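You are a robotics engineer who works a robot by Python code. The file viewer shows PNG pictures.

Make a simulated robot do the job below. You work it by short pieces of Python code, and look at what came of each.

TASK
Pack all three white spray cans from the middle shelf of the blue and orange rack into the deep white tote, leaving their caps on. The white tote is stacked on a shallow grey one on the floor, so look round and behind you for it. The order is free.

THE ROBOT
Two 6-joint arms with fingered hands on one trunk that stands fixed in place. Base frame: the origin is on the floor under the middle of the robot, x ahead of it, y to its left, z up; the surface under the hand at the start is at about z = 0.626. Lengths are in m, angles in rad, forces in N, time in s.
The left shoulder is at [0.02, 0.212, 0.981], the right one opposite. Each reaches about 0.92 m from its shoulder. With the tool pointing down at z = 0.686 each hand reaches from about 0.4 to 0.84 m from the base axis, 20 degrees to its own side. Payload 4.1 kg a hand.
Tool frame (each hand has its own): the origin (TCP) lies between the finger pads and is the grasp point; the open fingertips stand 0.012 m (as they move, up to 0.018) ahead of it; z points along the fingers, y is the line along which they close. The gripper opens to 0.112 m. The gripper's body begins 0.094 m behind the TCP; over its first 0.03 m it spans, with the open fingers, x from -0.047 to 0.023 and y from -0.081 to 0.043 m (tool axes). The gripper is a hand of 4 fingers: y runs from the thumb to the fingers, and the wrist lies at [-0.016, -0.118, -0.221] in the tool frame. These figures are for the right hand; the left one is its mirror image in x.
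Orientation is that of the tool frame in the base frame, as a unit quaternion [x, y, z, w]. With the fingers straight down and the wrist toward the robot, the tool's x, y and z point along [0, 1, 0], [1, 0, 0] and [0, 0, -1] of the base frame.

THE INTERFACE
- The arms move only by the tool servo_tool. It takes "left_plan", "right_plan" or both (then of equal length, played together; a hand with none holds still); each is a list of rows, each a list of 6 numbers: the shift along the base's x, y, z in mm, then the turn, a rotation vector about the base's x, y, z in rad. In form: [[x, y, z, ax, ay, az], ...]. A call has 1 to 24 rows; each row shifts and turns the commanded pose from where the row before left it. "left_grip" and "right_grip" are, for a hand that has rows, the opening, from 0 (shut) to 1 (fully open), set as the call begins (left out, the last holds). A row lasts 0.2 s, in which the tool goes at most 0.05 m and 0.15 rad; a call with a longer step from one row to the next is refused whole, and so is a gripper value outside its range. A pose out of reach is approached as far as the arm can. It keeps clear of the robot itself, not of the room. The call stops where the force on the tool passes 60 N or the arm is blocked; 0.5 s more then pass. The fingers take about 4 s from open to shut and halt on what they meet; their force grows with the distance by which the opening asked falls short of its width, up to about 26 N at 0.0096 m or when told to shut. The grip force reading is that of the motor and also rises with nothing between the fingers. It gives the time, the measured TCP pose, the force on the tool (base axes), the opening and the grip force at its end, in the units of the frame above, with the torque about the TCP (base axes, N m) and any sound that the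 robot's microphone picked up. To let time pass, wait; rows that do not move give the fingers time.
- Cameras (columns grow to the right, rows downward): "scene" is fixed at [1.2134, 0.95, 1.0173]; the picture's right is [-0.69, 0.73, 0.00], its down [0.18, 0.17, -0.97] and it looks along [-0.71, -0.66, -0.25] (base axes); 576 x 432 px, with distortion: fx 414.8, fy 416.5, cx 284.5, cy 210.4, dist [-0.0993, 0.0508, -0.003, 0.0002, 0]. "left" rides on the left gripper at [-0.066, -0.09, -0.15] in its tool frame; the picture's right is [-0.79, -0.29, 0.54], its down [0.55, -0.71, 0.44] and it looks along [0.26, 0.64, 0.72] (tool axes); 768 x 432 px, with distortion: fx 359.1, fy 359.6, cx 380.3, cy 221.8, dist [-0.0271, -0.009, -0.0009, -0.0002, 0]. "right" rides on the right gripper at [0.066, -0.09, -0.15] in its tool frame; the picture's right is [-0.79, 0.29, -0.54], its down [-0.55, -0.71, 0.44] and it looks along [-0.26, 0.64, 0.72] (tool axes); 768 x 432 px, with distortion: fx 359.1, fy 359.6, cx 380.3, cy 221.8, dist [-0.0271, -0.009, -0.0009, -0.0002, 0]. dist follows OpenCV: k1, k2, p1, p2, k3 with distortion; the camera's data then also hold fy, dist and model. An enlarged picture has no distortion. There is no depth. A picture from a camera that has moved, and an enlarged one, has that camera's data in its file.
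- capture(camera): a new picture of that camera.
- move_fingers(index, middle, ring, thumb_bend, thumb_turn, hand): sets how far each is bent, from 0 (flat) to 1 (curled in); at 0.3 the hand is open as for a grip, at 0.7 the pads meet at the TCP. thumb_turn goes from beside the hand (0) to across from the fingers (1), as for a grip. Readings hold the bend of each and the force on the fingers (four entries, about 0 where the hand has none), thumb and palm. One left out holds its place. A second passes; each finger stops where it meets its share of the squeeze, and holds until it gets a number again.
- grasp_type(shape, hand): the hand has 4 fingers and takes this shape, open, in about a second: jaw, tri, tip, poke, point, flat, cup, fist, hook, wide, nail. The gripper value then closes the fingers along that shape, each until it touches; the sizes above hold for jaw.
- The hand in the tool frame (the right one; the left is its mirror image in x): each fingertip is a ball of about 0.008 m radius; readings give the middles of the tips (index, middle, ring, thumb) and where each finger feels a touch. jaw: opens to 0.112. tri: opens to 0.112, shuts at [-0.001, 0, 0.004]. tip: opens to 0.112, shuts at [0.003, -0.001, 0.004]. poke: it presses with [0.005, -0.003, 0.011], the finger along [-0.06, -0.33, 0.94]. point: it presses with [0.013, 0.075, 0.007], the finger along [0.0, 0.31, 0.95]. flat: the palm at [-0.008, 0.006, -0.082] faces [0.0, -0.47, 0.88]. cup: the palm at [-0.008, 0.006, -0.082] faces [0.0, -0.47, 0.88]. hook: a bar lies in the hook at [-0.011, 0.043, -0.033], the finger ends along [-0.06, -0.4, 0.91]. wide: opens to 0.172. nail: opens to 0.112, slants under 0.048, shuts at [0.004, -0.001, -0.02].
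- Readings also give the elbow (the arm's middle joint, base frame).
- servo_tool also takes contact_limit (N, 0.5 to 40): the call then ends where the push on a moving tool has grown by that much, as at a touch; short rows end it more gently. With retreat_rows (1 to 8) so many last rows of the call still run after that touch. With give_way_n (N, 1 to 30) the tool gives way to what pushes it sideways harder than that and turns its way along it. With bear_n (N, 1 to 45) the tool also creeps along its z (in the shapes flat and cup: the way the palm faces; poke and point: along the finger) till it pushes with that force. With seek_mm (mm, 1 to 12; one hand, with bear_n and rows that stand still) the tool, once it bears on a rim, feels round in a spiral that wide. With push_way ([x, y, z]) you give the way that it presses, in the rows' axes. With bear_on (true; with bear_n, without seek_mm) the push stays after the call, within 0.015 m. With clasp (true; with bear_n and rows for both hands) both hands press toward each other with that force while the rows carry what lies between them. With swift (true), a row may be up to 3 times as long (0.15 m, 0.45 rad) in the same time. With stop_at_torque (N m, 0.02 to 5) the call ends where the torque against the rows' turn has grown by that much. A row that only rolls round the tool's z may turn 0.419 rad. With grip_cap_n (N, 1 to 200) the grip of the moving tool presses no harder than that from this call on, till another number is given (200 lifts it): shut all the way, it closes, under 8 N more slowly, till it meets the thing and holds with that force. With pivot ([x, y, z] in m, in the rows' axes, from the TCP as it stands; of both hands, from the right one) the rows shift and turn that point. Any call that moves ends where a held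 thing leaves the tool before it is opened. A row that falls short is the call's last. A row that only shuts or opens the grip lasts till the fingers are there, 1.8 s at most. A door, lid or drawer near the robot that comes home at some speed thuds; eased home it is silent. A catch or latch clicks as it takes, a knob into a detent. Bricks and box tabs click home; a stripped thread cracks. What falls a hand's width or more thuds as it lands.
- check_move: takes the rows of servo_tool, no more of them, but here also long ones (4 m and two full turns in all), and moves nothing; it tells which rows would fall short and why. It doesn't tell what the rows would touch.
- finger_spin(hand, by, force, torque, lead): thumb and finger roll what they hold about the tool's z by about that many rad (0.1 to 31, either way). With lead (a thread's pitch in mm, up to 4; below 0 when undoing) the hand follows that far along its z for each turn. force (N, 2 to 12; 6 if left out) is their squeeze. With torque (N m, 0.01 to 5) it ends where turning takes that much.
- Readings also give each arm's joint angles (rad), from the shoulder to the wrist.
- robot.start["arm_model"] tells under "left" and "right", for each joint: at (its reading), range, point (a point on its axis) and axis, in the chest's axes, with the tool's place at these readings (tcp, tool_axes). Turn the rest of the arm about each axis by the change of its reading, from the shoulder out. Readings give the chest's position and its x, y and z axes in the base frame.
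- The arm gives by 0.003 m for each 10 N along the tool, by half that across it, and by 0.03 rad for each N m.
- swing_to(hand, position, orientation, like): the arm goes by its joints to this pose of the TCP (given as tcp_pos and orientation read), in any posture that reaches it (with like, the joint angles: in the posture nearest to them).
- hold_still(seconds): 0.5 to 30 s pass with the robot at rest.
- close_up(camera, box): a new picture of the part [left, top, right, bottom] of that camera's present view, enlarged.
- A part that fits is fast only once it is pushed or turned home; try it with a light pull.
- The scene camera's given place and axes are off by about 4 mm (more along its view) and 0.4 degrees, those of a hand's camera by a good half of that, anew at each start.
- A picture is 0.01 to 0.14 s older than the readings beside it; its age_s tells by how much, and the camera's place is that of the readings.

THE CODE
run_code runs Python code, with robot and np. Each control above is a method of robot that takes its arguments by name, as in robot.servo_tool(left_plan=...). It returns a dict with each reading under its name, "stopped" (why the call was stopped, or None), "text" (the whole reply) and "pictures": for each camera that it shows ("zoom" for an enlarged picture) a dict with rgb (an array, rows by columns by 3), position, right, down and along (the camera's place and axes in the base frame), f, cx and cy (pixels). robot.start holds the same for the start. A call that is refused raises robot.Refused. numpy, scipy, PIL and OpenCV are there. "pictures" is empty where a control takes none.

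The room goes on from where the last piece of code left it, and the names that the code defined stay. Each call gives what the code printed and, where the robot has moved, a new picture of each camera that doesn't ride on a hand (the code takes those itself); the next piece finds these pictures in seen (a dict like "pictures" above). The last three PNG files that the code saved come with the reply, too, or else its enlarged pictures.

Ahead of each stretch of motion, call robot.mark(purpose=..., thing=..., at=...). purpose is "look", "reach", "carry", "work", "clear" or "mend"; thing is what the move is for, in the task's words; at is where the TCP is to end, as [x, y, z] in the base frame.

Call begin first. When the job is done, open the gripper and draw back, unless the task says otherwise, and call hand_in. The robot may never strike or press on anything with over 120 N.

Request:
begin()

```text
The code runs in /workdir/runs/start0.
time: 0.0
left_tcp_pos: [0.3949, 0.5068, 0.9259]
left_orientation: [0.518, 0.856, -0.001, -0.001]
left_wrist_force: [-0.4, -0.2, 0.0]
left_wrist_torque: [-0.02, 0.0, 0.02]
left_opening: 0.112
left_grip_force: 0.1
left_shape: jaw
left_bend: [0.3, 0.3, 0.3, 0.3, 0.97]
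left_finger forces: [0.0, 0.0, 0.1, 0.0, 0.1, 0.0]
left_fingertips: [[-0.0119, 0.0626, 0.0036], [0.0111, 0.0641, 0.0042], [0.034, 0.064, 0.0001], [-0.0003, -0.0641, 0.0019]]
left_joint angles: [0.689, 0.038, 0.0, 2.288, -2.044, 0.086, 1.696]
left_elbow: [0.0574, 0.3697, 1.3174]
right_tcp_pos: [0.6434, -0.0011, 0.8586]
right_orientation: [0.517, 0.856, 0.0, 0.001]
right_wrist_force: [-0.1, -0.4, -0.2]
right_wrist_torque: [-0.03, -0.01, -0.01]
right_opening: 0.1118
right_grip_force: 0.0
right_shape: jaw
right_bend: [0.3, 0.3, 0.3, 0.3, 0.97]
right_finger forces: [0.0, 0.1, 0.1, 0.0, 0.0, 0.0]
right_fingertips: [[0.0117, 0.0631, 0.0045], [-0.0111, 0.0636, 0.0036], [-0.0337, 0.0643, 0.0001], [0.0002, -0.0641, 0.002]]
right_joint angles: [-0.372, 0.874, 0.0, 1.6, -0.979, 0.248, 0.695]
right_elbow: [0.3087, -0.1795, 1.215]
chest position: [0.0007, 0.0004, 0.9795]
chest axes: [[1.0, 0.0, 0.0], [0.0, 1.0, 0.0], [0.0, 0.0, 1.0]]
at 0 s; pictures: scene
```

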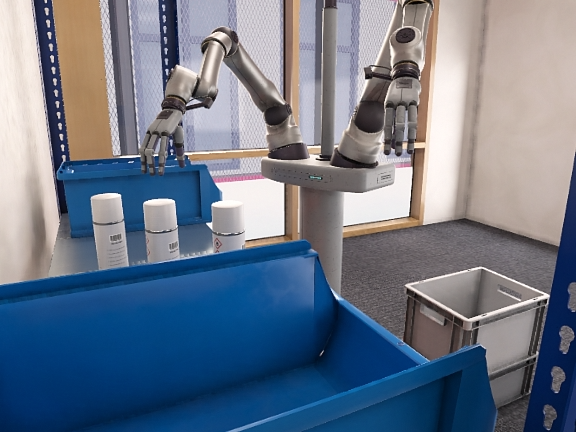

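```python
from PIL import Image
import json
print(robot.start.keys())
print(robot.start['arm_model'])
P={}
for c in ['scene','left','right']:
    r=robot.capture(camera=c)
    p=r['pictures'][c]; P[c]=p
    print(c,{k:v for k,v in p.items() if k!='rgb'})
    im=Image.fromarray(p['rgb']); im=im.resize((im.width*2,im.height*2),Image.LANCZOS); im.save(c+'0.png')
```

```text
dict_keys(['stopped', 'text', 'time', 'left_tcp_pos', 'left_orientation', 'left_wrist_force', 'left_wrist_torque', 'left_opening', 'left_grip_force', 'left_shape', 'left_bend', 'left_finger forces', 'left_fingertips', 'left_joint angles', 'left_elbow', 'right_tcp_pos', 'right_orientation', 'right_wrist_force', 'right_wrist_torque', 'right_opening', 'right_grip_force', 'right_shape', 'right_bend', 'right_finger forces', 'right_fingertips', 'right_joint angles', 'right_elbow', 'chest position', 'chest axes', 'pictures', 'arm_model'])
{'left': {'at': [0.69028, 0.0384, 0.0, 2.28795, -2.04343, 0.08465, 1.69663], 'range': [[-2.25147, 2.25147], [-1.46608, 2.05949], [0.0, 0.0], [0.03491, 2.56563], [-2.86234, 2.86234], [-2.00713, 2.00713], [-3.00197, 3.00197]], 'point': [[0.02, 0.1566, -0.1514], [0.02, 0.2119, 0.0], [0.0233, 0.2527, 0.1039], [0.059, 0.3692, 0.337], [0.1286, 0.4112, 0.2843], [0.2834, 0.4656, 0.1682], [0.3206, 0.4851, 0.1123]], 'axis': [[0.0, 0.3429, 0.9394], [-0.6368, 0.7243, -0.2644], [0.0, 0.0, 0.0], [-0.6368, 0.7243, -0.2644], [-0.5613, -0.2002, 0.8031], [0.7606, 0.2577, 0.5959], [-0.5316, -0.2795, 0.7995]], 'slides': [False, False, False, False, False, False, False], 'tcp': [0.3954, 0.5058, -0.0533], 'tool_axes': [[-0.465, 0.8853, 0.0003], [0.8853, 0.465, -0.0015], [-0.0014, -0.0005, -1.0]]}, 'right': {'at': [-0.37106, 0.87511, 0.0, 1.59977, -0.98, 0.24714, 0.69551], 'range': [[-2.25147, 2.25147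], [-1.46608, 2.05949], [0.0, 0.0], [0.03491, 2.56563], [-2.86234, 2.86234], [-2.00713, 2.00713], [-3.00197, 3.00197]], 'point': [[0.02, -0.1566, -0.1514], [0.02, -0.2119, 0.0], [0.0999, -0.2073, 0.0779], [0.308, -0.1789, 0.2363], [0.3864, -0.1338, 0.2016], [0.5471, -0.0697, 0.0994], [0.5844, -0.0501, 0.0435]], 'axis': [[0.0, 0.3429, -0.9394], [-0.3626, 0.8754, 0.3196], [0.0, 0.0, 0.0], [-0.3626, 0.8754, 0.3196], [0.5764, 0.4801, -0.6613], [-0.8102, 0.4415, -0.3856], [0.5328, 0.2801, -0.7986]], 'slides': [False, False, False, False, False, False, False], 'tcp': [0.6441, -0.0001, -0.1219], 'tool_axes': [[-0.4653, 0.8852, 0.0], [0.8852, 0.4653, 0.0001], [0.0001, 0.0001, -1.0]]}}
scene {'position': array([1.2134, 0.95  , 1.0173]), 'right': array([-0.6855,  0.7281,  0.    ]), 'down': array([ 0.18  ,  0.1695, -0.9689]), 'along': array([-0.7055, -0.6642, -0.2473]), 'f': 414.8, 'cx': 284.5, 'cy': 210.4, 'fy': 416.5, 'dist': array([-0.0993,  0.0508, -0.003 ,  0.0002,  0.    ]), 'model': 'radial', 'age_s': 0.093}
left {'position': array([0.3463, 0.407 , 1.078 ]), 'right': array([ 0.1143, -0.8352, -0.538 ]), 'down': array([-0.8858,  0.1595, -0.4358]), 'along': array([ 0.4498,  0.5264, -0.7216]), 'f': 359.1, 'cx': 380.3, 'cy': 221.8, 'fy': 359.6, 'dist': array([-0.0271, -0.009 , -0.0009, -0.0002,  0.    ]), 'model': 'radial', 'age_s': 0.093}
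right {'position': array([0.5345, 0.0164, 1.0083]), 'right': array([ 0.6227, -0.5673,  0.539 ]), 'down': array([-0.3709, -0.8205, -0.435 ]), 'along': array([ 0.689 ,  0.0709, -0.7213]), 'f': 359.1, 'cx': 380.3, 'cy': 221.8, 'fy': 359.6, 'dist': array([-0.0271, -0.009 , -0.0009, -0.0002,  0.    ]), 'model': 'radial', 'age_s': 0.083}
at 0 s; pictures: scene0.png, left0.png, right0.png
```

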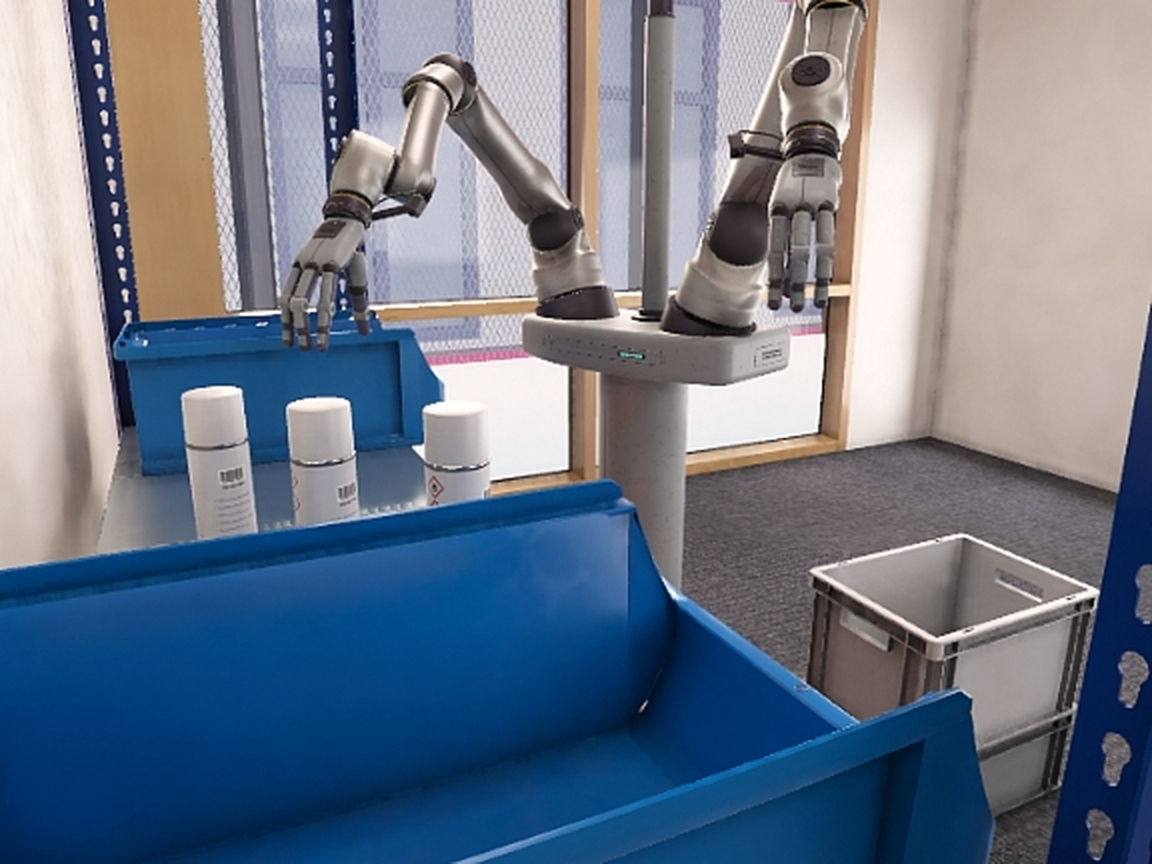

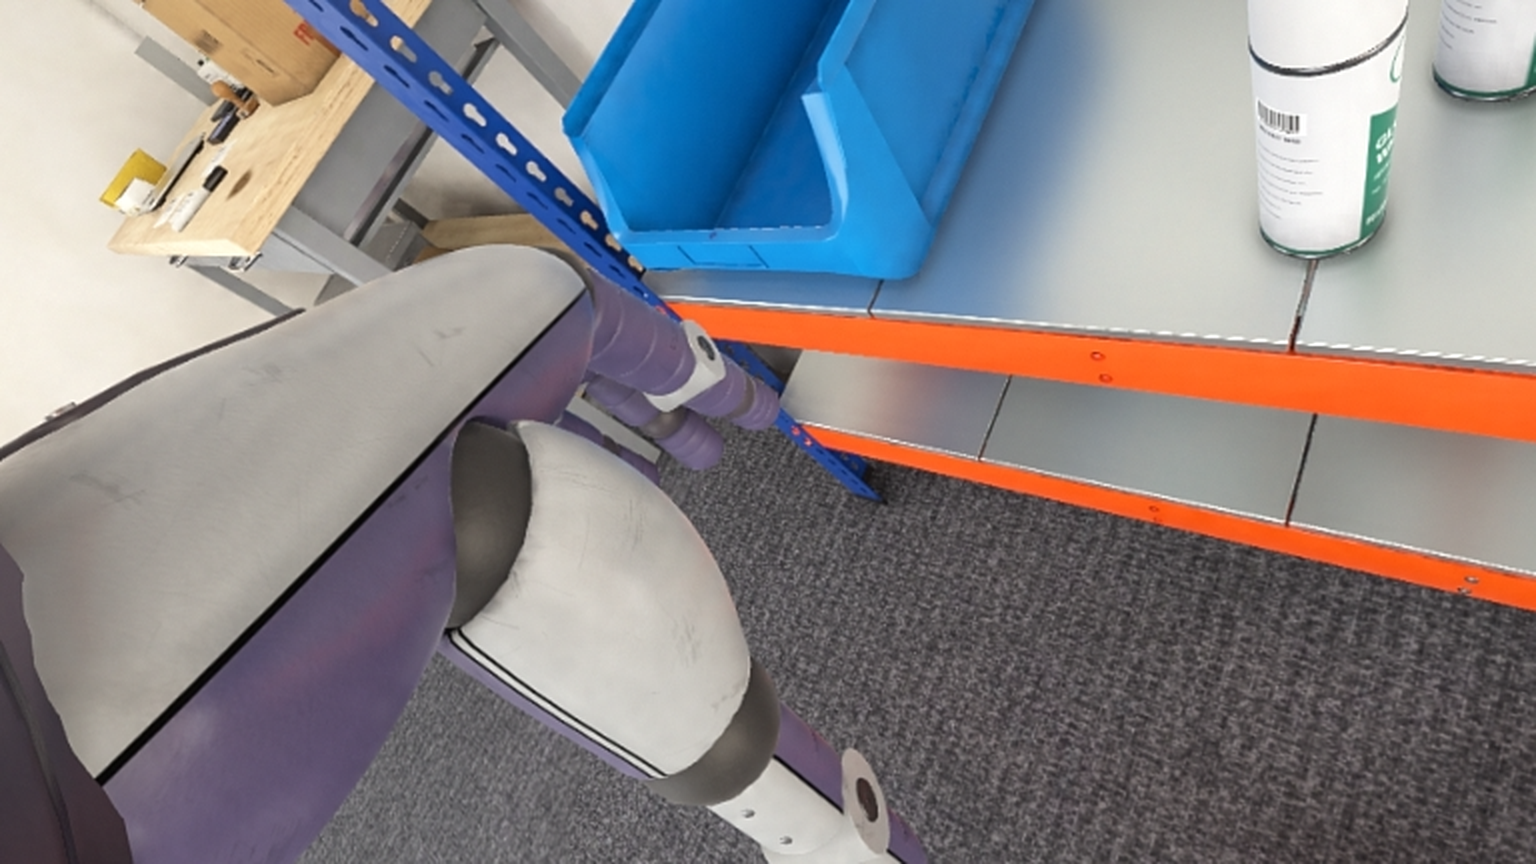

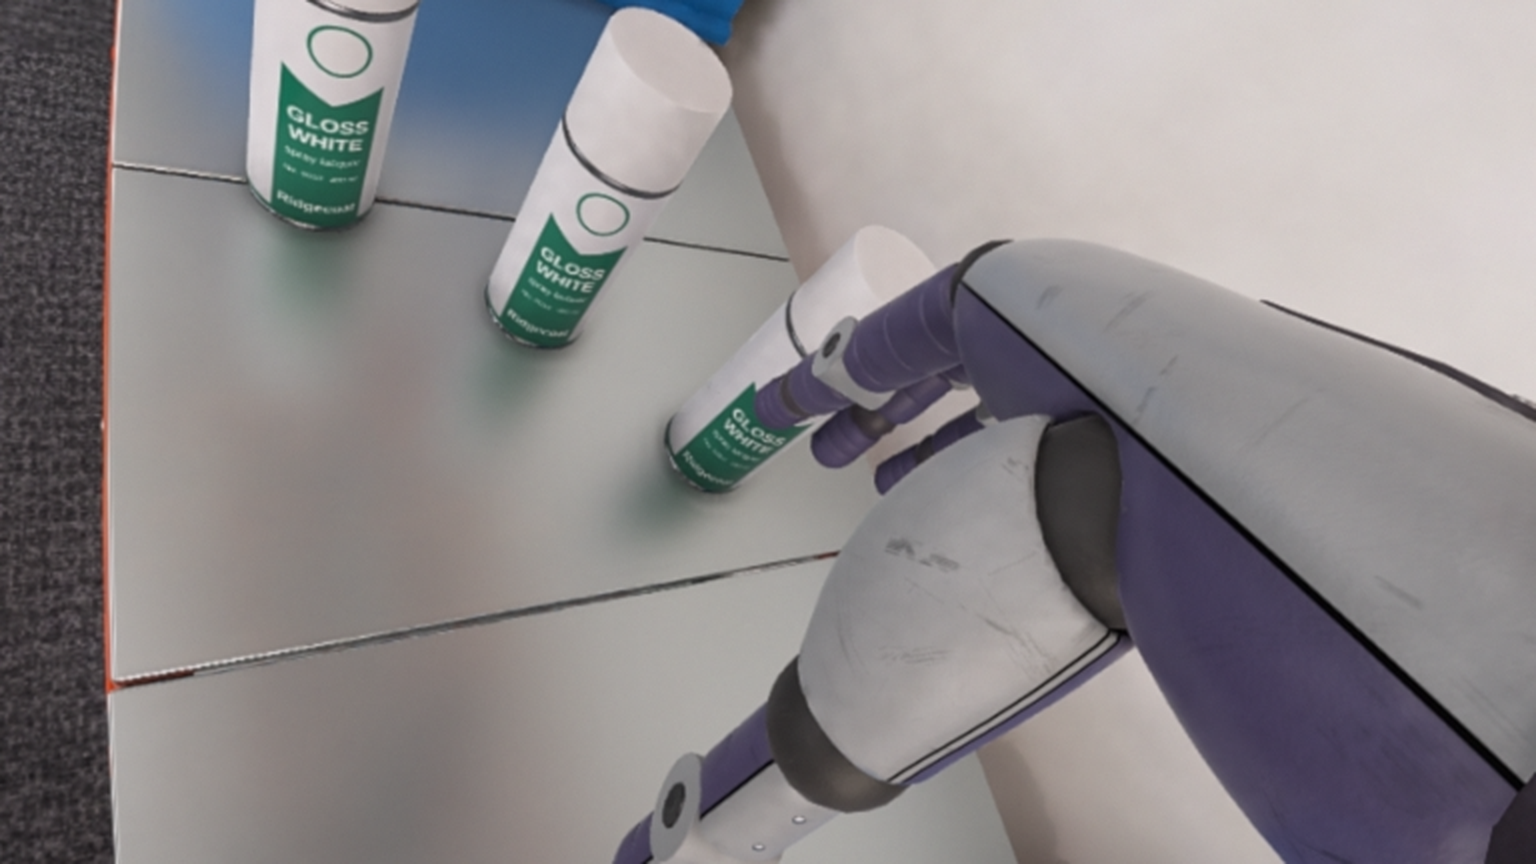

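```python
import cv2
np.set_printoptions(precision=4,suppress=True,linewidth=160)
def ray(p,u,v):
    K=np.array([[p['f'],0,p['cx']],[0,p.get('fy',p['f']),p['cy']],[0,0,1.]])
    d=np.array(p.get('dist',np.zeros(5)),float)
    xy=cv2.undistortPoints(np.array([[[u,v]]],float),K,d)[0,0]
    r=np.array(p['right'])*xy[0]+np.array(p['down'])*xy[1]+np.array(p['along'])
    return np.array(p['position']),r/np.linalg.norm(r)
def onz(p,u,v,z):
    o,r=ray(p,u,v); return o+r*(z-o[2])/r[2]
def proj(p,X):
    X=np.atleast_2d(np.array(X,float))-np.array(p['position'])
    Xc=X@np.array([p['right'],p['down'],p['along']]).T
    K=np.array([[p['f'],0,p['cx']],[0,p.get('fy',p['f']),p['cy']],[0,0,1.]])
    d=np.array(p.get('dist',np.zeros(5)),float)
    return cv2.projectPoints(Xc,np.zeros(3),np.zeros(3),K,d)[0][:,0]
def tri(*obs):
    A=np.zeros((3,3));b=np.zeros(3);R=[]
    for p,u,v in obs:
        o,r=ray(p,u,v);M=np.eye(3)-np.outer(r,r);A+=M;b+=M@o;R.append((o,M))
    X=np.linalg.solve(A,b)
    return X,[np.linalg.norm(M@(X-o)) for o,M in R]
def zoom(c,box,name):
    r=robot.close_up(camera=c,box=box); p=r['pictures']['zoom']; Image.fromarray(p['rgb']).save(name); print(name,p['rgb'].shape,{k:v for k,v in p.items() if k!='rgb'}); return p
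Z1=zoom('scene',[70,170,270,290],'z1.png')
Z2=zoom('scene',[385,250,576,420],'z2.png')
for u,v in [(113,165),(118,683),(115,50),(118,860),(790,260),(838,552)]: print(onz(P['right'],u/2,v/2,.626))
for u,v in [(1295,345),(872,313),(660,298),(1535,360),(915,275),(1030,5)]: print(onz(P['left'],u/2,v/2,.626))
```

```text
z1.png (435, 576, 3) {'position': array([1.2134, 0.95  , 1.0173]), 'right': array([-0.6855,  0.7281,  0.    ]), 'down': array([ 0.18  ,  0.1695, -0.9689]), 'along': array([-0.7055, -0.6642, -0.2473]), 'f': 1158.4, 'cx': 616.4, 'cy': 160.1, 'age_s': 0.093}
z2.png (435, 576, 3) {'position': array([1.2134, 0.95  , 1.0173]), 'right': array([-0.6855,  0.7281,  0.    ]), 'down': array([ 0.18  ,  0.1695, -0.9689]), 'along': array([-0.7055, -0.6642, -0.2473]), 'f': 996.9, 'cx': -174.8, 'cy': -95.8, 'age_s': 0.093}
[0.6273 0.355  0.626 ]
[0.5298 0.1037 0.626 ]
[0.6575 0.4354 0.626 ]
[0.503 0.043 0.626]
[1.0607 0.1837 0.626 ]
[ 0.9018 -0.0435  0.626 ]
[0.6253 0.3522 0.626 ]
[0.7377 0.6359 0.626 ]
[0.8432 0.9022 0.626 ]
[0.5889 0.2509 0.626 ]
[0.7659 0.5969 0.626 ]
[1.0632 0.4821 0.626 ]
at 0 s; pictures: z1.png, z2.png
```

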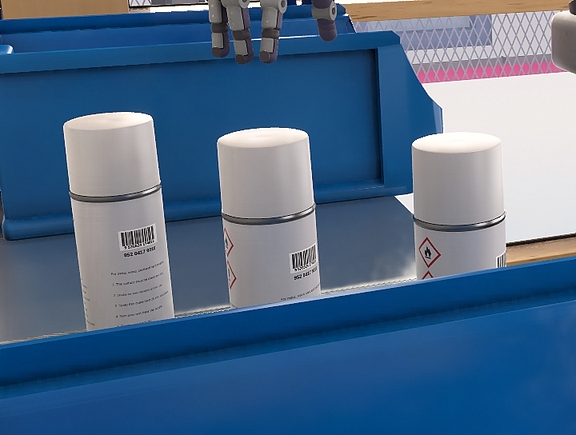

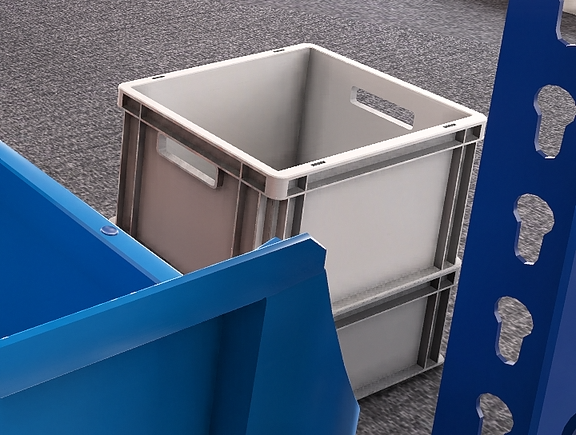

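```python
print('floor',onz(Z2,441,364,0),onz(Z2,360,397,0))
for z in [.40,.42,.44,.46,.48,.50]:
    C=np.array([onz(Z2,u,v,z) for u,v in [(116,85),(308,42),(490,117),(277,180)]])
    print(z,C[:,:2].ravel(),[round(np.linalg.norm(C[i]-C[(i+1)%4]),3) for i in range(4)])
Z3=zoom('right',[100,0,400,190],'z3.png')
Z4=zoom('right',[300,90,500,260],'z4.png')
Z5=zoom('left',[590,0,768,140],'z5.png')
```

```text
floor [-0.3194  0.7503  0.    ] [-0.1653  0.6841  0.    ]
0.4 [-0.0603  0.3355 -0.4262  0.4834 -0.3148  0.7563  0.0559  0.6058] [np.float64(0.395), np.float64(0.295), np.float64(0.4), np.float64(0.294)]
0.42 [-0.019   0.3555 -0.3731  0.4985 -0.2653  0.7626  0.0934  0.617 ] [np.float64(0.382), np.float64(0.285), np.float64(0.387), np.float64(0.285)]
0.44 [ 0.0223  0.3754 -0.32    0.5137 -0.2157  0.7689  0.1309  0.6281] [np.float64(0.369), np.float64(0.276), np.float64(0.374), np.float64(0.275)]
0.46 [ 0.0635  0.3953 -0.2669  0.5288 -0.1662  0.7752  0.1684  0.6393] [np.float64(0.356), np.float64(0.266), np.float64(0.361), np.float64(0.266)]
0.48 [ 0.1048  0.4152 -0.2138  0.5439 -0.1167  0.7814  0.2059  0.6504] [np.float64(0.344), np.float64(0.257), np.float64(0.348), np.float64(0.256)]
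0.5 [ 0.1461  0.4351 -0.1606  0.559  -0.0672  0.7877  0.2434  0.6616] [np.float64(0.331), np.float64(0.247), np.float64(0.335), np.float64(0.247)]
z3.png (435, 768, 3) {'position': array([0.5345, 0.0164, 1.0083]), 'right': array([ 0.6227, -0.5673,  0.539 ]), 'down': array([-0.3709, -0.8205, -0.435 ]), 'along': array([ 0.689 ,  0.0709, -0.7213]), 'f': 789.3, 'cx': 682.1, 'cy': 504.9, 'age_s': 0.083}
z4.png (435, 768, 3) {'position': array([0.5345, 0.0164, 1.0083]), 'right': array([ 0.6227, -0.5673,  0.539 ]), 'down': array([-0.3709, -0.8205, -0.435 ]), 'along': array([ 0.689 ,  0.0709, -0.7213]), 'f': 915.3, 'cx': 333.0, 'cy': 337.4, 'age_s': 0.083}
z5.png (435, 768, 3) {'position': array([0.3463, 0.407 , 1.078 ]), 'right': array([ 0.1143, -0.8352, -0.538 ]), 'down': array([-0.8858,  0.1595, -0.4358]), 'along': array([ 0.4498,  0.5264, -0.7216]), 'f': 994.7, 'cx': -409.0, 'cy': 663.8, 'age_s': 0.093}
at 0 s; pictures: z3.png, z4.png, z5.png
```

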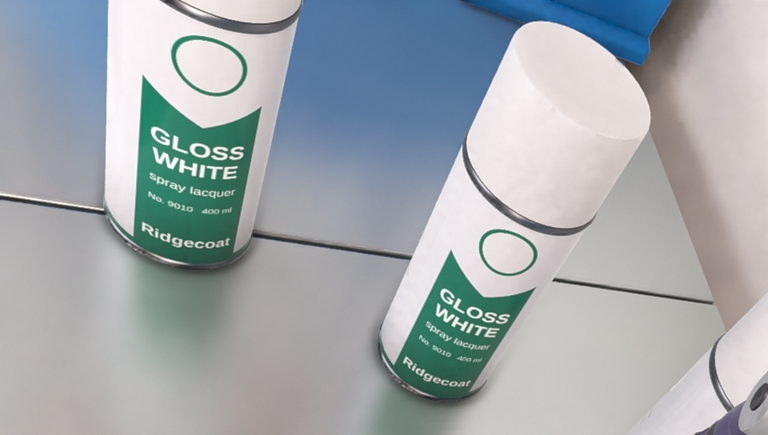

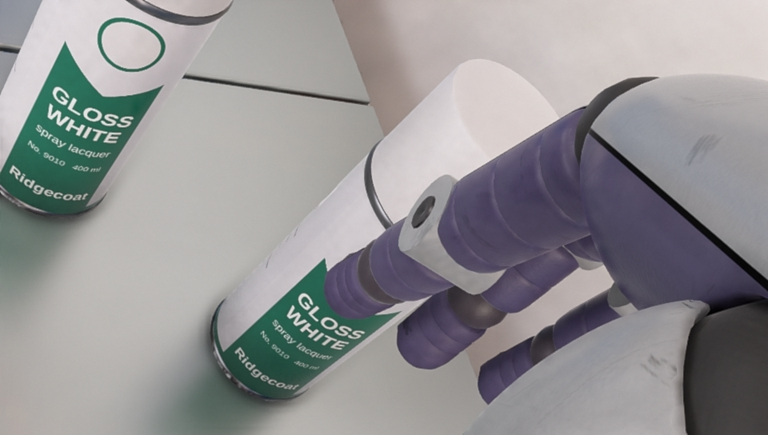

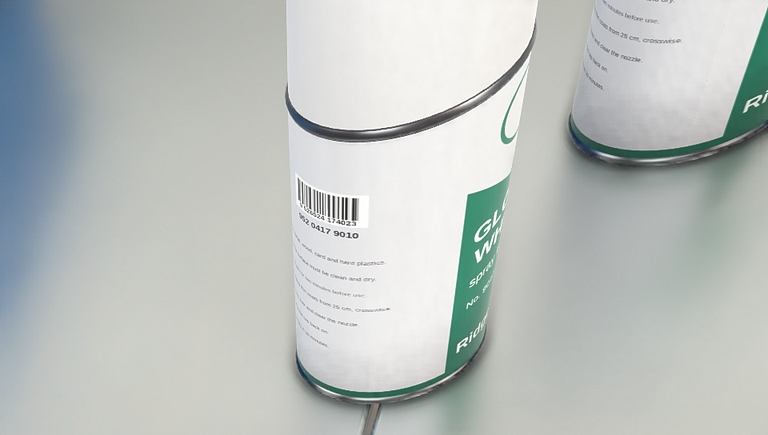

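```python
from scipy.optimize import least_squares
from scipy.spatial.transform import Rotation as Rot, Slerp
def circ(pts):
    pts=np.array(pts)[:,:2]
    s=least_squares(lambda c:np.linalg.norm(pts-c[:2],axis=1)-c[2],[*pts.mean(0),.03]); return s.x,np.abs(s.fun).max()
print('A',circ([onz(Z3,u,v,.627) for u,v in [(104,210),(115,234),(140,254),(170,265),(200,269),(230,264),(249,248)]]))
print('A',circ([onz(Z5,u,v,.627) for u,v in [(296,362),(308,385),(335,399),(375,405),(420,399),(460,378),(484,346)]]))
print('B',circ([onz(Z3,u,v,.627) for u,v in [(379,340),(385,366),(405,387),(430,398),(455,400),(478,390)]]))
print('B',circ([onz(Z5,u,v,.627) for u,v in [(569,125),(583,150),(615,163),(660,166),(710,158),(760,138)]]))
print('C',circ([onz(Z4,u,v,.627) for u,v in [(213,315),(211,340),(222,372),(245,394),(272,402),(298,395)]]))
print('topB',tri((Z3,583,80),(Z1,263,136)))
print('topC',tri((Z4,507,115),(Z1,108,121)))
for u,v in [(456,140),(263,136),(108,121)]: print(onz(Z1,u,v,.826))
# tote heights along the far-right vertical edge
for z in [0,.11,.12,.13,.14,.15,.39,.4]: print(z,proj(Z2,[-0.319,0.753,z]))
```

```text
A (array([0.7148, 0.3236, 0.0337]), np.float64(0.00046722296384878875))
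A (array([0.7142, 0.3206, 0.0334]), np.float64(0.0006667149526682556))
B (array([0.8008, 0.2076, 0.0321]), np.float64(0.00030071359521964547))
B (array([0.8014, 0.2033, 0.0352]), np.float64(0.00016222480708676795))
C (array([0.8513, 0.0687, 0.0321]), np.float64(0.0007318001282116404))
topB (array([0.7963, 0.2061, 0.8281]), [np.float64(0.0010422794042633295), np.float64(0.00104227940426345)])
topC (array([0.8499, 0.0737, 0.8276]), [np.float64(0.000384273325599481), np.float64(0.0003842733255995435)])
[0.704  0.3126 0.826 ]
[0.7922 0.2006 0.826 ]
[0.8473 0.0679 0.826 ]
0 [[443.0283 364.9625]]
0.11 [[454.7295 299.7167]]
0.12 [[455.8153 293.6625]]
0.13 [[456.9048 287.5874]]
0.14 [[457.9981 281.4913]]
0.15 [[459.0952 275.374 ]]
0.39 [[486.6157 121.9198]]
0.4 [[487.8143 115.2362]]
at 0 s; pictures: none, as the robot has not moved
```

```python
Z6=zoom('scene',[330,0,480,170],'z6.png')
Z7=zoom('scene',[110,20,300,190],'z7.png')
AM=robot.start['arm_model']; CH=np.array(robot.start['chest position'])
def fk(q,side='left',full=False):
    m=AM[side]; R=np.eye(3); t=np.zeros(3); pts=[]
    for i in range(7):
        a=np.array(m['axis'][i]); p=np.array(m['point'][i])
        pts.append(R@p+t+CH)
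        if np.linalg.norm(a)<.5: continue
        Ri=Rot.from_rotvec(a/np.linalg.norm(a)*(q[i]-m['at'][i])).as_matrix()
        t=R@(p-Ri@p)+t; R=R@Ri
    pos=R@np.array(m['tcp'])+t+CH; Rt=R@np.array(m['tool_axes']).T
    return (pos,Rt,np.array(pts)) if full else (pos,Rt)
IDX=[0,1,3,4,5,6]
def ik(pos,R,q0,side='left'):
    rg=np.array(AM[side]['range'])[IDX]
    def f(x):
        q=np.zeros(7);q[IDX]=x;p,Rt=fk(q,side)
        return np.r_[p-pos,.3*Rot.from_matrix(Rt@R.T).as_rotvec()]
    s=least_squares(f,np.clip(np.array(q0)[IDX],rg[:,0]+1e-3,rg[:,1]-1e-3),bounds=(rg[:,0],rg[:,1]),xtol=1e-6,ftol=1e-6,max_nfev=60)
    q=np.zeros(7);q[IDX]=s.x
    return q,np.linalg.norm(s.fun)
def Rg(psi,phi):
    psi,phi=np.radians([psi,phi]); h=np.array([np.cos(psi),np.sin(psi),0]); up=np.array([0,0,1.])
    z=h*np.cos(phi)-up*np.sin(phi); x=-h*np.sin(phi)-up*np.cos(phi); return np.array([x,np.cross(z,x),z]).T
q0=np.array(robot.start['left_joint angles'])
p,R,pts=fk(q0,full=True); print((pts-p)@R); print(Rot.from_quat(robot.start['left_orientation']).as_matrix()); print(Rg(0,45))
CAN={'A':np.array([.714,.322]),'B':np.array([.800,.206]),'C':np.array([.851,.070])}
for n,c in CAN.items():
  for phi in [35,45]:
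    for psi in [-75,-60,-45,-30,-15,0]:
        q,e=ik(np.r_[c,.746],Rg(psi,phi),[0,1.2,0,1.,0,.5,-1.])
        print(n,phi,psi,q.round(2),round(e,4))
```

```text
z6.png (435, 576, 3) {'position': array([1.2134, 0.95  , 1.0173]), 'right': array([-0.6855,  0.7281,  0.    ]), 'down': array([ 0.18  ,  0.1695, -0.9689]), 'along': array([-0.7055, -0.6642, -0.2473]), 'f': 1025.4, 'cx': -18.5, 'cy': 534.6, 'age_s': 0.093}
z7.png (435, 576, 3) {'position': array([1.2134, 0.95  , 1.0173]), 'right': array([-0.6855,  0.7281,  0.    ]), 'down': array([ 0.18  ,  0.1695, -0.9689]), 'along': array([-0.7055, -0.6642, -0.2473]), 'f': 1034.0, 'cx': 492.5, 'cy': 485.7, 'age_s': 0.093}
[[-0.1352 -0.4947  0.0984]
 [-0.0859 -0.4691 -0.0529]
 [-0.0511 -0.4473 -0.1567]
 [ 0.0359 -0.3619 -0.3898]
 [ 0.0406 -0.2807 -0.3372]
 [ 0.0166 -0.1182 -0.2213]
 [ 0.0165 -0.0761 -0.1655]]
[[-0.4639  0.8859 -0.0027]
 [ 0.8859  0.4639 -0.0007]
 [ 0.0007 -0.0027 -1.    ]]
[[-0.7071 -0.      0.7071]
 [-0.      1.      0.    ]
 [-0.7071  0.     -0.7071]]
A 35 -75 [ 0.45  1.16  0.    0.84  1.09  0.72 -0.73] 0.0
A 35 -60 [ 0.46  1.06  0.    1.15  1.59  0.48 -1.14] 0.0
A 35 -45 [ 0.48  1.02  0.    1.44  2.47  0.51 -1.91] 0.0
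A 35 -30 [ 0.16  1.03  0.    1.63  0.3  -0.72  0.66] 0.0
A 35 -15 [ 0.07  1.07  0.    1.54  0.71 -0.84  0.49] 0.0
A 35 0 [ 0.01  1.14  0.    1.38  1.06 -0.97  0.36] 0.0
A 45 -75 [ 0.38  1.1   0.    0.94  0.93  0.57 -0.67] 0.0
A 45 -60 [ 0.38  1.01  0.    1.17  1.38  0.29 -0.99] 0.0
A 45 -45 [ 0.21  0.98  0.    1.55  0.11 -0.41  0.54] 0.0
A 45 -30 [ 0.13  0.99  0.    1.5   0.66 -0.53  0.23] 0.0
A 45 -15 [ 0.07  1.04  0.    1.42  1.03 -0.7   0.08] 0.0
A 45 0 [ 0.01  1.11  0.    1.27  1.32 -0.89 -0.01] 0.0
B 35 -75 [ 0.22  1.41  0.    0.44  0.86  0.63 -0.32] 0.0
B 35 -60 [ 0.21  1.25  0.    0.83  1.37  0.27 -0.75] 0.0
B 35 -45 [ 0.04  1.21  0.    1.21  0.23 -0.39  0.61] 0.0
B 35 -30 [-0.03  1.23  0.    1.13  0.79 -0.53  0.24] 0.0
B 35 -15 [-0.09  1.3   0.    1.    1.15 -0.74  0.05] 0.0
B 35 0 [-0.14  1.42  0.    0.74  1.43 -0.95 -0.1 ] 0.0
B 45 -75 [ 0.15  1.34  0.    0.55  0.6   0.52 -0.19] 0.0
B 45 -60 [ 0.09  1.22  0.    0.91  0.62  0.1  -0.06] 0.0
B 45 -45 [ 0.08  1.19  0.    0.96  1.38 -0.16 -0.66] 0.0
B 45 -30 [-0.01  1.22  0.    0.98  1.34 -0.45 -0.42] 0.0
B 45 -15 [-0.08  1.29  0.    0.86  1.51 -0.72 -0.41] 0.0
B 45 0 [-0.13  1.43  0.    0.58  1.69 -0.98 -0.48] 0.0
C 35 -75 [-0.01  1.64  0.    0.1   0.54  0.53  0.11] 0.0178
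C 35 -60 [-0.08  1.5   0.    0.56  0.33  0.07  0.43] 0.0
C 35 -45 [-0.07  1.46  0.    0.57  1.6  -0.19 -0.72] 0.0
C 35 -30 [-0.17  1.52  0.    0.51  1.52 -0.5  -0.49] 0.0
C 35 -15 [-0.22  1.74  0.    0.03  1.78 -0.8  -0.71] 0.004
C 35 0 [-0.28  1.76  0.    0.03  1.72 -1.02 -0.53] 0.0377
C 45 -75 [-0.07  1.61  0.    0.17  0.22  0.51  0.31] 0.0173
C 45 -60 [-0.11  1.53  0.    0.58 -0.64  0.15  1.32] 0.0094
C 45 -45 [-0.05  1.49  0.    0.45  2.21 -0.33 -1.45] 0.0
C 45 -30 [-0.15  1.59  0.    0.25  2.   -0.62 -1.11] 0.0
C 45 -15 [-0.22  1.7   0.    0.03  1.94 -0.88 -0.95] 0.0188
C 45 0 [-0.27  1.71  0.    0.03  1.86 -1.07 -0.74] 0.0503
at 0 s; pictures: z6.png, z7.png
```

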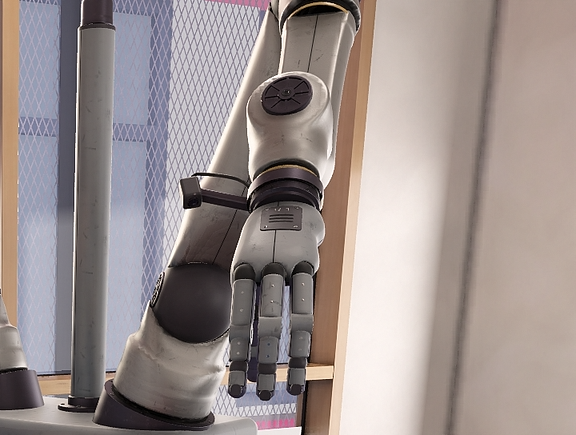

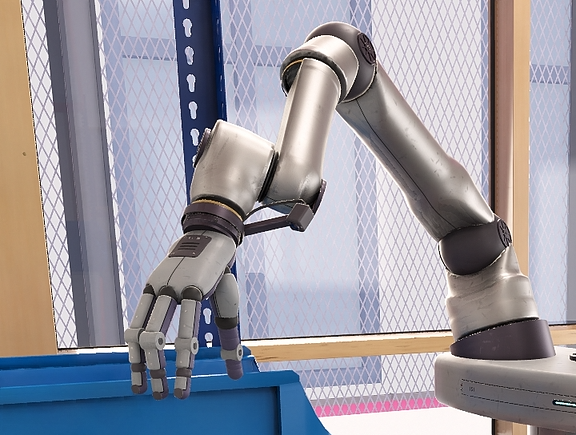

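```python
C=np.array([onz(Z2,u,v,.395) for u,v in [(116,85),(308,42),(490,117),(277,180)]]); print(C)
Tc=C.mean(0); ta=(C[1]-C[0]+C[2]-C[3]); ta/=np.linalg.norm(ta); tb=(C[3]-C[0]+C[2]-C[1]); tb/=np.linalg.norm(tb); print(Tc,ta,tb,np.degrees(np.arctan2(ta[1],ta[0])),np.degrees(np.arctan2(tb[1],tb[0])))
def axes(q,side='left'):
    m=AM[side]; R=np.eye(3); A=[]
    for i in range(7):
        a=np.array(m['axis'][i]); A.append(R@a)
        if np.linalg.norm(a)<.5: continue
        R=R@Rot.from_rotvec(a/np.linalg.norm(a)*(q[i]-m['at'][i])).as_matrix()
    return np.array(A)
def jac(q,side='left'):
    p,R,pts=fk(q,side,True);A=axes(q,side)
    return np.array([np.r_[np.cross(A[i],p-pts[i]),.3*A[i]] for i in IDX]).T
def cond(q): J=jac(q); return np.sign(np.linalg.det(J))*np.linalg.svd(J)[1][-1]
p,R,pts=fk(q0,full=True);A=axes(q0)
print('offset',(pts[5]-pts[4])@A[5],(pts[5]-pts[4])@A[4], (pts[4]-pts[3])@A[3],(pts[4]-pts[3])@A[4],'cond0',cond(q0))
rng=np.random.default_rng(0)
def allik(pos,R,n=10,q1=None):
    S=[]
    for q4 in np.linspace(-2.6,2.6,n//2):
      for q5 in (-.8,.8):
        q,e=ik(pos,R,[np.arctan2(pos[1]-.1,pos[0]),1.3,0,1.,q4,q5,-q4*.8])
        if e<1e-3 and not any(np.abs(q-s).max()<.05 for s in S): S.append(q)
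    return S
for phi in [35,45]:
  for psi in [30,60,90,120,150]:
    S=allik(np.r_[Tc[:2],.285],Rg(psi,phi))
    print(phi,psi,[(s.round(2)[IDX].tolist(),round(cond(s),3)) for s in S])
```

```text
[[-0.0706  0.3306  0.395 ]
 [-0.4395  0.4796  0.395 ]
 [-0.3271  0.7548  0.395 ]
 [ 0.0465  0.603   0.395 ]]
[-0.1977  0.542   0.395 ] [-0.9269  0.3754  0.    ] [0.3865 0.9223 0.    ] 157.9492326320227 67.26565507532518
offset 0.0625757699999999 -0.1910200300000002 3.320000000007776e-05 -0.08979825000000007 cond0 -0.010236928207915611
35 30 []
35 60 []
35 90 []
35 120 [([1.58, 2.05, 0.66, 1.3, -1.07, 1.08], np.float64(0.062))]
35 150 []
45 30 [([2.24, 2.05, 0.93, -0.9, -1.21, 1.08], np.float64(0.059))]
45 60 [([1.98, 2.01, 1.15, -0.16, -1.33, 1.13], np.float64(0.106))]
45 90 [([1.71, 1.98, 1.09, 0.57, -1.16, 1.25], np.float64(0.1))]
45 120 [([1.61, 1.93, 0.84, 1.32, -0.95, 1.0], np.float64(0.072))]
45 150 [([1.57, 1.91, 0.93, -1.3, 0.96, -2.06], np.float64(-0.042)), ([1.66, 2.02, 0.29, 2.07, -1.12, 0.49], np.float64(0.026))]
at 0 s; pictures: none, as the robot has not moved
```

```python
def hand_spheres(op=.092):
    d=(.112-op)/2; S=[]
    for x in (-.012,.011,.034):
        for y,z,k,r in [(.064,.004,1,.009),(.069,-.02,.7,.012),(.062,-.045,.4,.013),(.045,-.07,.1,.014)]: S.append([x,y-d*k,z,r])
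    S+=[[0,-.064+d,.002,.009],[0,-.062+.7*d,-.03,.013],[0,-.055+.4*d,-.06,.015],[0,-.045,-.09,.025]]
    for x in (-.003,.03):
        for t in np.linspace(0,1,4): S.append([x,.025-.075*t,-.088-.047*t,.022])
    S+=[[.0165,-.076,-.1655,.04],[.0165,-.097,-.193,.042],[.0166,-.118,-.221,.05],[-.066,-.09,-.15,.027]]
    return np.array(S)
def body(q,op=.092):
    p,R,pts=fk(q,full=True);A=axes(q);H=hand_spheres(op)
    W=np.c_[H[:,:3]@R.T+p,H[:,3]]
    w=pts[5]-.0626*A[5]
    E=[np.r_[w+(pts[4]-w)*t,.04] for t in np.linspace(0,1,5)]+[np.r_[w-.01*A[5],.04]]
    return np.r_[W,E]
ta2=np.array([np.cos(np.radians(157.6)),np.sin(np.radians(157.6)),0]); tb2=np.array([ta2[1],-ta2[0],0])
HA,HB,RIM=.18,.13,.398
def tote_clear(W):
    a=np.abs((W[:,:3]-Tc)@ta2);b=np.abs((W[:,:3]-Tc)@tb2)
    inn=np.minimum(HA-a,HB-b); out=np.hypot(np.maximum(a-.2,0),np.maximum(b-.15,0))
    dh=np.maximum(np.maximum(inn,out),0); dz=np.maximum(W[:,2]-RIM,0)
    d=np.hypot(dh,dz); d=np.where((W[:,2]<RIM)&(inn<0),inn,d)
    return (d-W[:,3]).min()
def can_clear(W,c,top):
    dh=np.maximum(np.linalg.norm(W[:,:2]-c[:2],axis=1)-.033,0);dz=np.maximum(W[:,2]-top,0)
    return (np.hypot(dh,dz)-W[:,3]).min()
import time
t0=time.time()
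cands={}
rg=np.array(AM['left']['range'])
for phi in [42,48]:
  L=[]
  for a in np.arange(-.06,.131,.02):
    for b in np.arange(-.08,.091,.02):
      for psi in range(70,150,10):
        pos=Tc+a*ta2+b*tb2; pos[2]=.285; R=Rg(psi,phi); H=hand_spheres(); W=np.c_[H[:,:3]@R.T+pos,H[:,3]]
        if tote_clear(W)<.008: continue
        q,e=ik(pos,R,[1.7,1.95,0,.9,1.,-1.,1.1])
        if e>5e-4: continue
        W=body(q); L.append(dict(a=a,b=b,psi=psi,q=q,pos=pos,W=W,cl=min(tote_clear(W),HA-abs(a)-.033,HB-abs(b)-.033),cond=cond(q)))
  cands[phi]=L; print(phi,len(L),time.time()-t0)
  best={}
  for c in L:
    k=(round(c['a'],2),round(c['b'],2))
    if c['q'][1]<2.04 and (k not in best or c['cl']>best[k]['cl']): best[k]=c
  for k,c in best.items(): print('%.2f %.2f'%k,c['psi'],round(c['cl'],3),c['q'].round(2),round(c['cond'],3))
```

```text
42 39 1.04013991355896
0.04 0.08 80 -0.009 [ 1.77  1.99  0.    0.85  0.39 -1.01  1.16] 0.08
0.06 0.06 90 -0.0 [ 1.76  1.99  0.    0.79  0.58 -0.95  1.13] 0.072
0.06 0.08 80 0.009 [ 1.8   2.    0.    0.79  0.36 -0.96  1.16] 0.073
0.08 -0.02 110 0.008 [ 1.79  1.99  0.    0.79  0.92 -0.93  1.11] 0.07
0.08 0.00 110 0.009 [ 1.77  1.98  0.    0.73  0.97 -0.9   1.04] 0.065
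0.08 0.02 100 0.014 [ 1.79  1.99  0.    0.77  0.74 -0.93  1.11] 0.069
0.08 0.04 100 0.018 [ 1.77  1.99  0.    0.71  0.8  -0.89  1.04] 0.063
0.08 0.06 100 0.02 [ 1.75  1.99  0.    0.63  0.86 -0.85  0.97] 0.056
0.08 0.08 80 0.017 [ 1.84  2.01  0.    0.71  0.33 -0.9   1.15] 0.064
0.10 -0.02 130 0.02 [ 1.81  2.01  0.    0.45  1.52 -0.87  0.67] 0.042
0.10 0.00 110 0.024 [ 1.81  1.99  0.    0.67  0.97 -0.86  0.99] 0.059
0.10 0.02 110 0.024 [ 1.79  2.    0.    0.6   1.04 -0.83  0.91] 0.053
0.10 0.04 110 0.024 [ 1.78  2.01  0.    0.51  1.12 -0.8   0.81] 0.045
0.10 0.06 110 0.023 [ 1.77  2.02  0.    0.4   1.21 -0.77  0.69] 0.036
0.10 0.08 90 0.013 [ 1.81  2.02  0.    0.56  0.62 -0.78  1.01] 0.048
0.12 -0.02 120 0.009 [ 1.85  2.01  0.    0.53  1.23 -0.81  0.81] 0.047
0.12 0.00 120 0.009 [ 1.83  2.02  0.    0.44  1.31 -0.8   0.71] 0.04
48 94 2.8417210578918457
0.00 0.08 70 -0.007 [ 1.75  1.92  0.    1.06  0.25 -1.1   1.11] 0.103
0.02 0.06 80 -0.006 [ 1.74  1.92  0.    1.02  0.42 -1.04  1.12] 0.096
0.02 0.08 70 0.002 [ 1.79  1.92  0.    1.02  0.21 -1.05  1.11] 0.099
0.04 0.02 90 -0.004 [ 1.77  1.93  0.    1.02  0.56 -1.02  1.15] 0.092
0.04 0.04 90 -0.001 [ 1.75  1.92  0.    0.97  0.6  -0.97  1.11] 0.087
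0.04 0.06 80 0.004 [ 1.78  1.92  0.    0.98  0.39 -1.    1.11] 0.093
0.04 0.08 70 0.016 [ 1.83  1.93  0.    0.97  0.18 -1.01  1.11] 0.094
0.06 -0.02 140 0.015 [ 1.77  1.93  0.    0.52  1.81 -0.9   0.54] 0.05
0.06 0.00 140 0.015 [ 1.76  1.96  0.    0.41  1.88 -0.93  0.44] 0.04
0.06 0.02 100 0.014 [ 1.76  1.91  0.    0.9   0.8  -0.9   1.05] 0.077
0.06 0.04 100 0.018 [ 1.74  1.91  0.    0.84  0.86 -0.86  0.99] 0.071
0.06 0.06 80 0.02 [ 1.82  1.93  0.    0.93  0.36 -0.95  1.1 ] 0.088
0.06 0.08 70 0.017 [ 1.86  1.94  0.    0.9   0.14 -0.95  1.11] 0.087
0.08 -0.02 140 0.025 [ 1.8   1.96  0.    0.44  1.84 -0.9   0.46] 0.042
0.08 0.00 140 0.027 [ 1.79  2.    0.    0.29  1.92 -0.94  0.34] 0.028
0.08 0.02 100 0.032 [ 1.8   1.92  0.    0.84  0.78 -0.86  1.02] 0.072
0.08 0.04 100 0.035 [ 1.78  1.92  0.    0.78  0.85 -0.82  0.95] 0.066
0.08 0.06 90 0.032 [ 1.8   1.93  0.    0.81  0.61 -0.83  1.01] 0.071
0.08 0.08 70 0.017 [ 1.9   1.95  0.    0.83  0.11 -0.89  1.11] 0.078
0.10 -0.02 140 0.025 [ 1.84  1.99  0.    0.32  1.88 -0.89  0.35] 0.031
0.10 0.00 130 0.036 [ 1.82  1.95  0.    0.45  1.66 -0.82  0.48] 0.043
0.10 0.02 130 0.036 [ 1.81  1.99  0.    0.32  1.75 -0.84  0.35] 0.031
0.10 0.04 120 0.029 [ 1.79  1.96  0.    0.43  1.52 -0.77  0.47] 0.04
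0.10 0.06 110 0.023 [ 1.78  1.95  0.    0.5   1.28 -0.72  0.59] 0.043
0.10 0.08 90 0.012 [ 1.81  1.95  0.    0.65  0.67 -0.72  0.91] 0.055
0.12 -0.02 130 0.016 [ 1.87  1.96  0.    0.45  1.61 -0.78  0.48] 0.042
0.12 0.00 130 0.016 [ 1.86  1.99  0.    0.33  1.71 -0.8   0.36] 0.032
0.12 0.02 120 0.009 [ 1.84  1.96  0.    0.44  1.47 -0.73  0.49] 0.039
0.12 0.04 120 0.009 [ 1.83  2.    0.    0.31  1.58 -0.74  0.35] 0.029
at 0 s; pictures: none, as the robot has not moved
```

```python
def pose(r,side='left'): return np.array(r[side+'_tcp_pos']),Rot.from_quat(r[side+'_orientation']).as_matrix()
pL,RL=pose(robot.start); pR,RR=pose(robot.start,'right')
def ontoolx(p,u,v,x,pos,R):
    o,r=ray(p,u,v);o=(o-pos)@R;r=r@R;return o+r*(x-o[0])/r[0]
for n,(u,v),x in [('tip',(762,410),-.012),('dip',(738,395),-.012),('pip side',(705,347),-.022),('mcp',(560,310),-.012),('thumb ip side',(866,800),-.012)]:
    print(n,ontoolx(P['left'],u/2,v/2,x,pL,RL))
for z in [.768,.772,.776,.78,.826,.83]:
    d=(Z1['position'][:2]-CAN['B']);d/=np.linalg.norm(d)
    d3=(Z3['position'][:2]-CAN['B']);d3/=np.linalg.norm(d3)
    print(z,proj(Z1,np.r_[CAN['B']+.033*d,z]),proj(Z3,np.r_[CAN['B']+.033*d3,z]))
Z7=zoom('scene',[125,90,210,185],'z7.png')
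im=Z7['rgb'].copy()
im=cv2.resize(im,None,fx=2,fy=2)
for y in np.arange(-.08,.081,.02):
  for z in np.arange(-.14,.001,.02):
    u,v=proj(Z7,pR+RR@np.array([.012,y,z]))[0]*2
    cv2.circle(im,(int(u),int(v)),2,(255,0,0) if abs(y)>1e-4 else (0,255,0),-1)
Image.fromarray(im).save('z7.png')
```

```text
tip [-0.012   0.0686  0.012 ]
dip [-0.012   0.0643 -0.004 ]
pip side [-0.022   0.0466 -0.041 ]
mcp [-0.012   0.0325 -0.0823]
thumb ip side [-0.012  -0.0578 -0.0201]
0.768 [[264.3367 229.2936]] [[507.0241 225.5519]]
0.772 [[263.9099 223.8757]] [[510.473  219.2704]]
0.776 [[263.4821 218.4447]] [[513.9797 212.8837]]
0.78 [[263.0533 213.0005]] [[517.5458 206.3889]]
0.826 [[258.0454 149.4276]] [[563.3572 122.953 ]]
0.83 [[257.6032 143.8143]] [[567.8117 114.8401]]
z7.png (435, 576, 3) {'position': array([1.2134, 0.95  , 1.0173]), 'right': array([-0.6855,  0.7281,  0.    ]), 'down': array([ 0.18  ,  0.1695, -0.9689]), 'along': array([-0.7055, -0.6642, -0.2473]), 'f': 1867.6, 'cx': 822.5, 'cy': 549.2, 'age_s': 0.093}
at 0 s; pictures: z7.png
```

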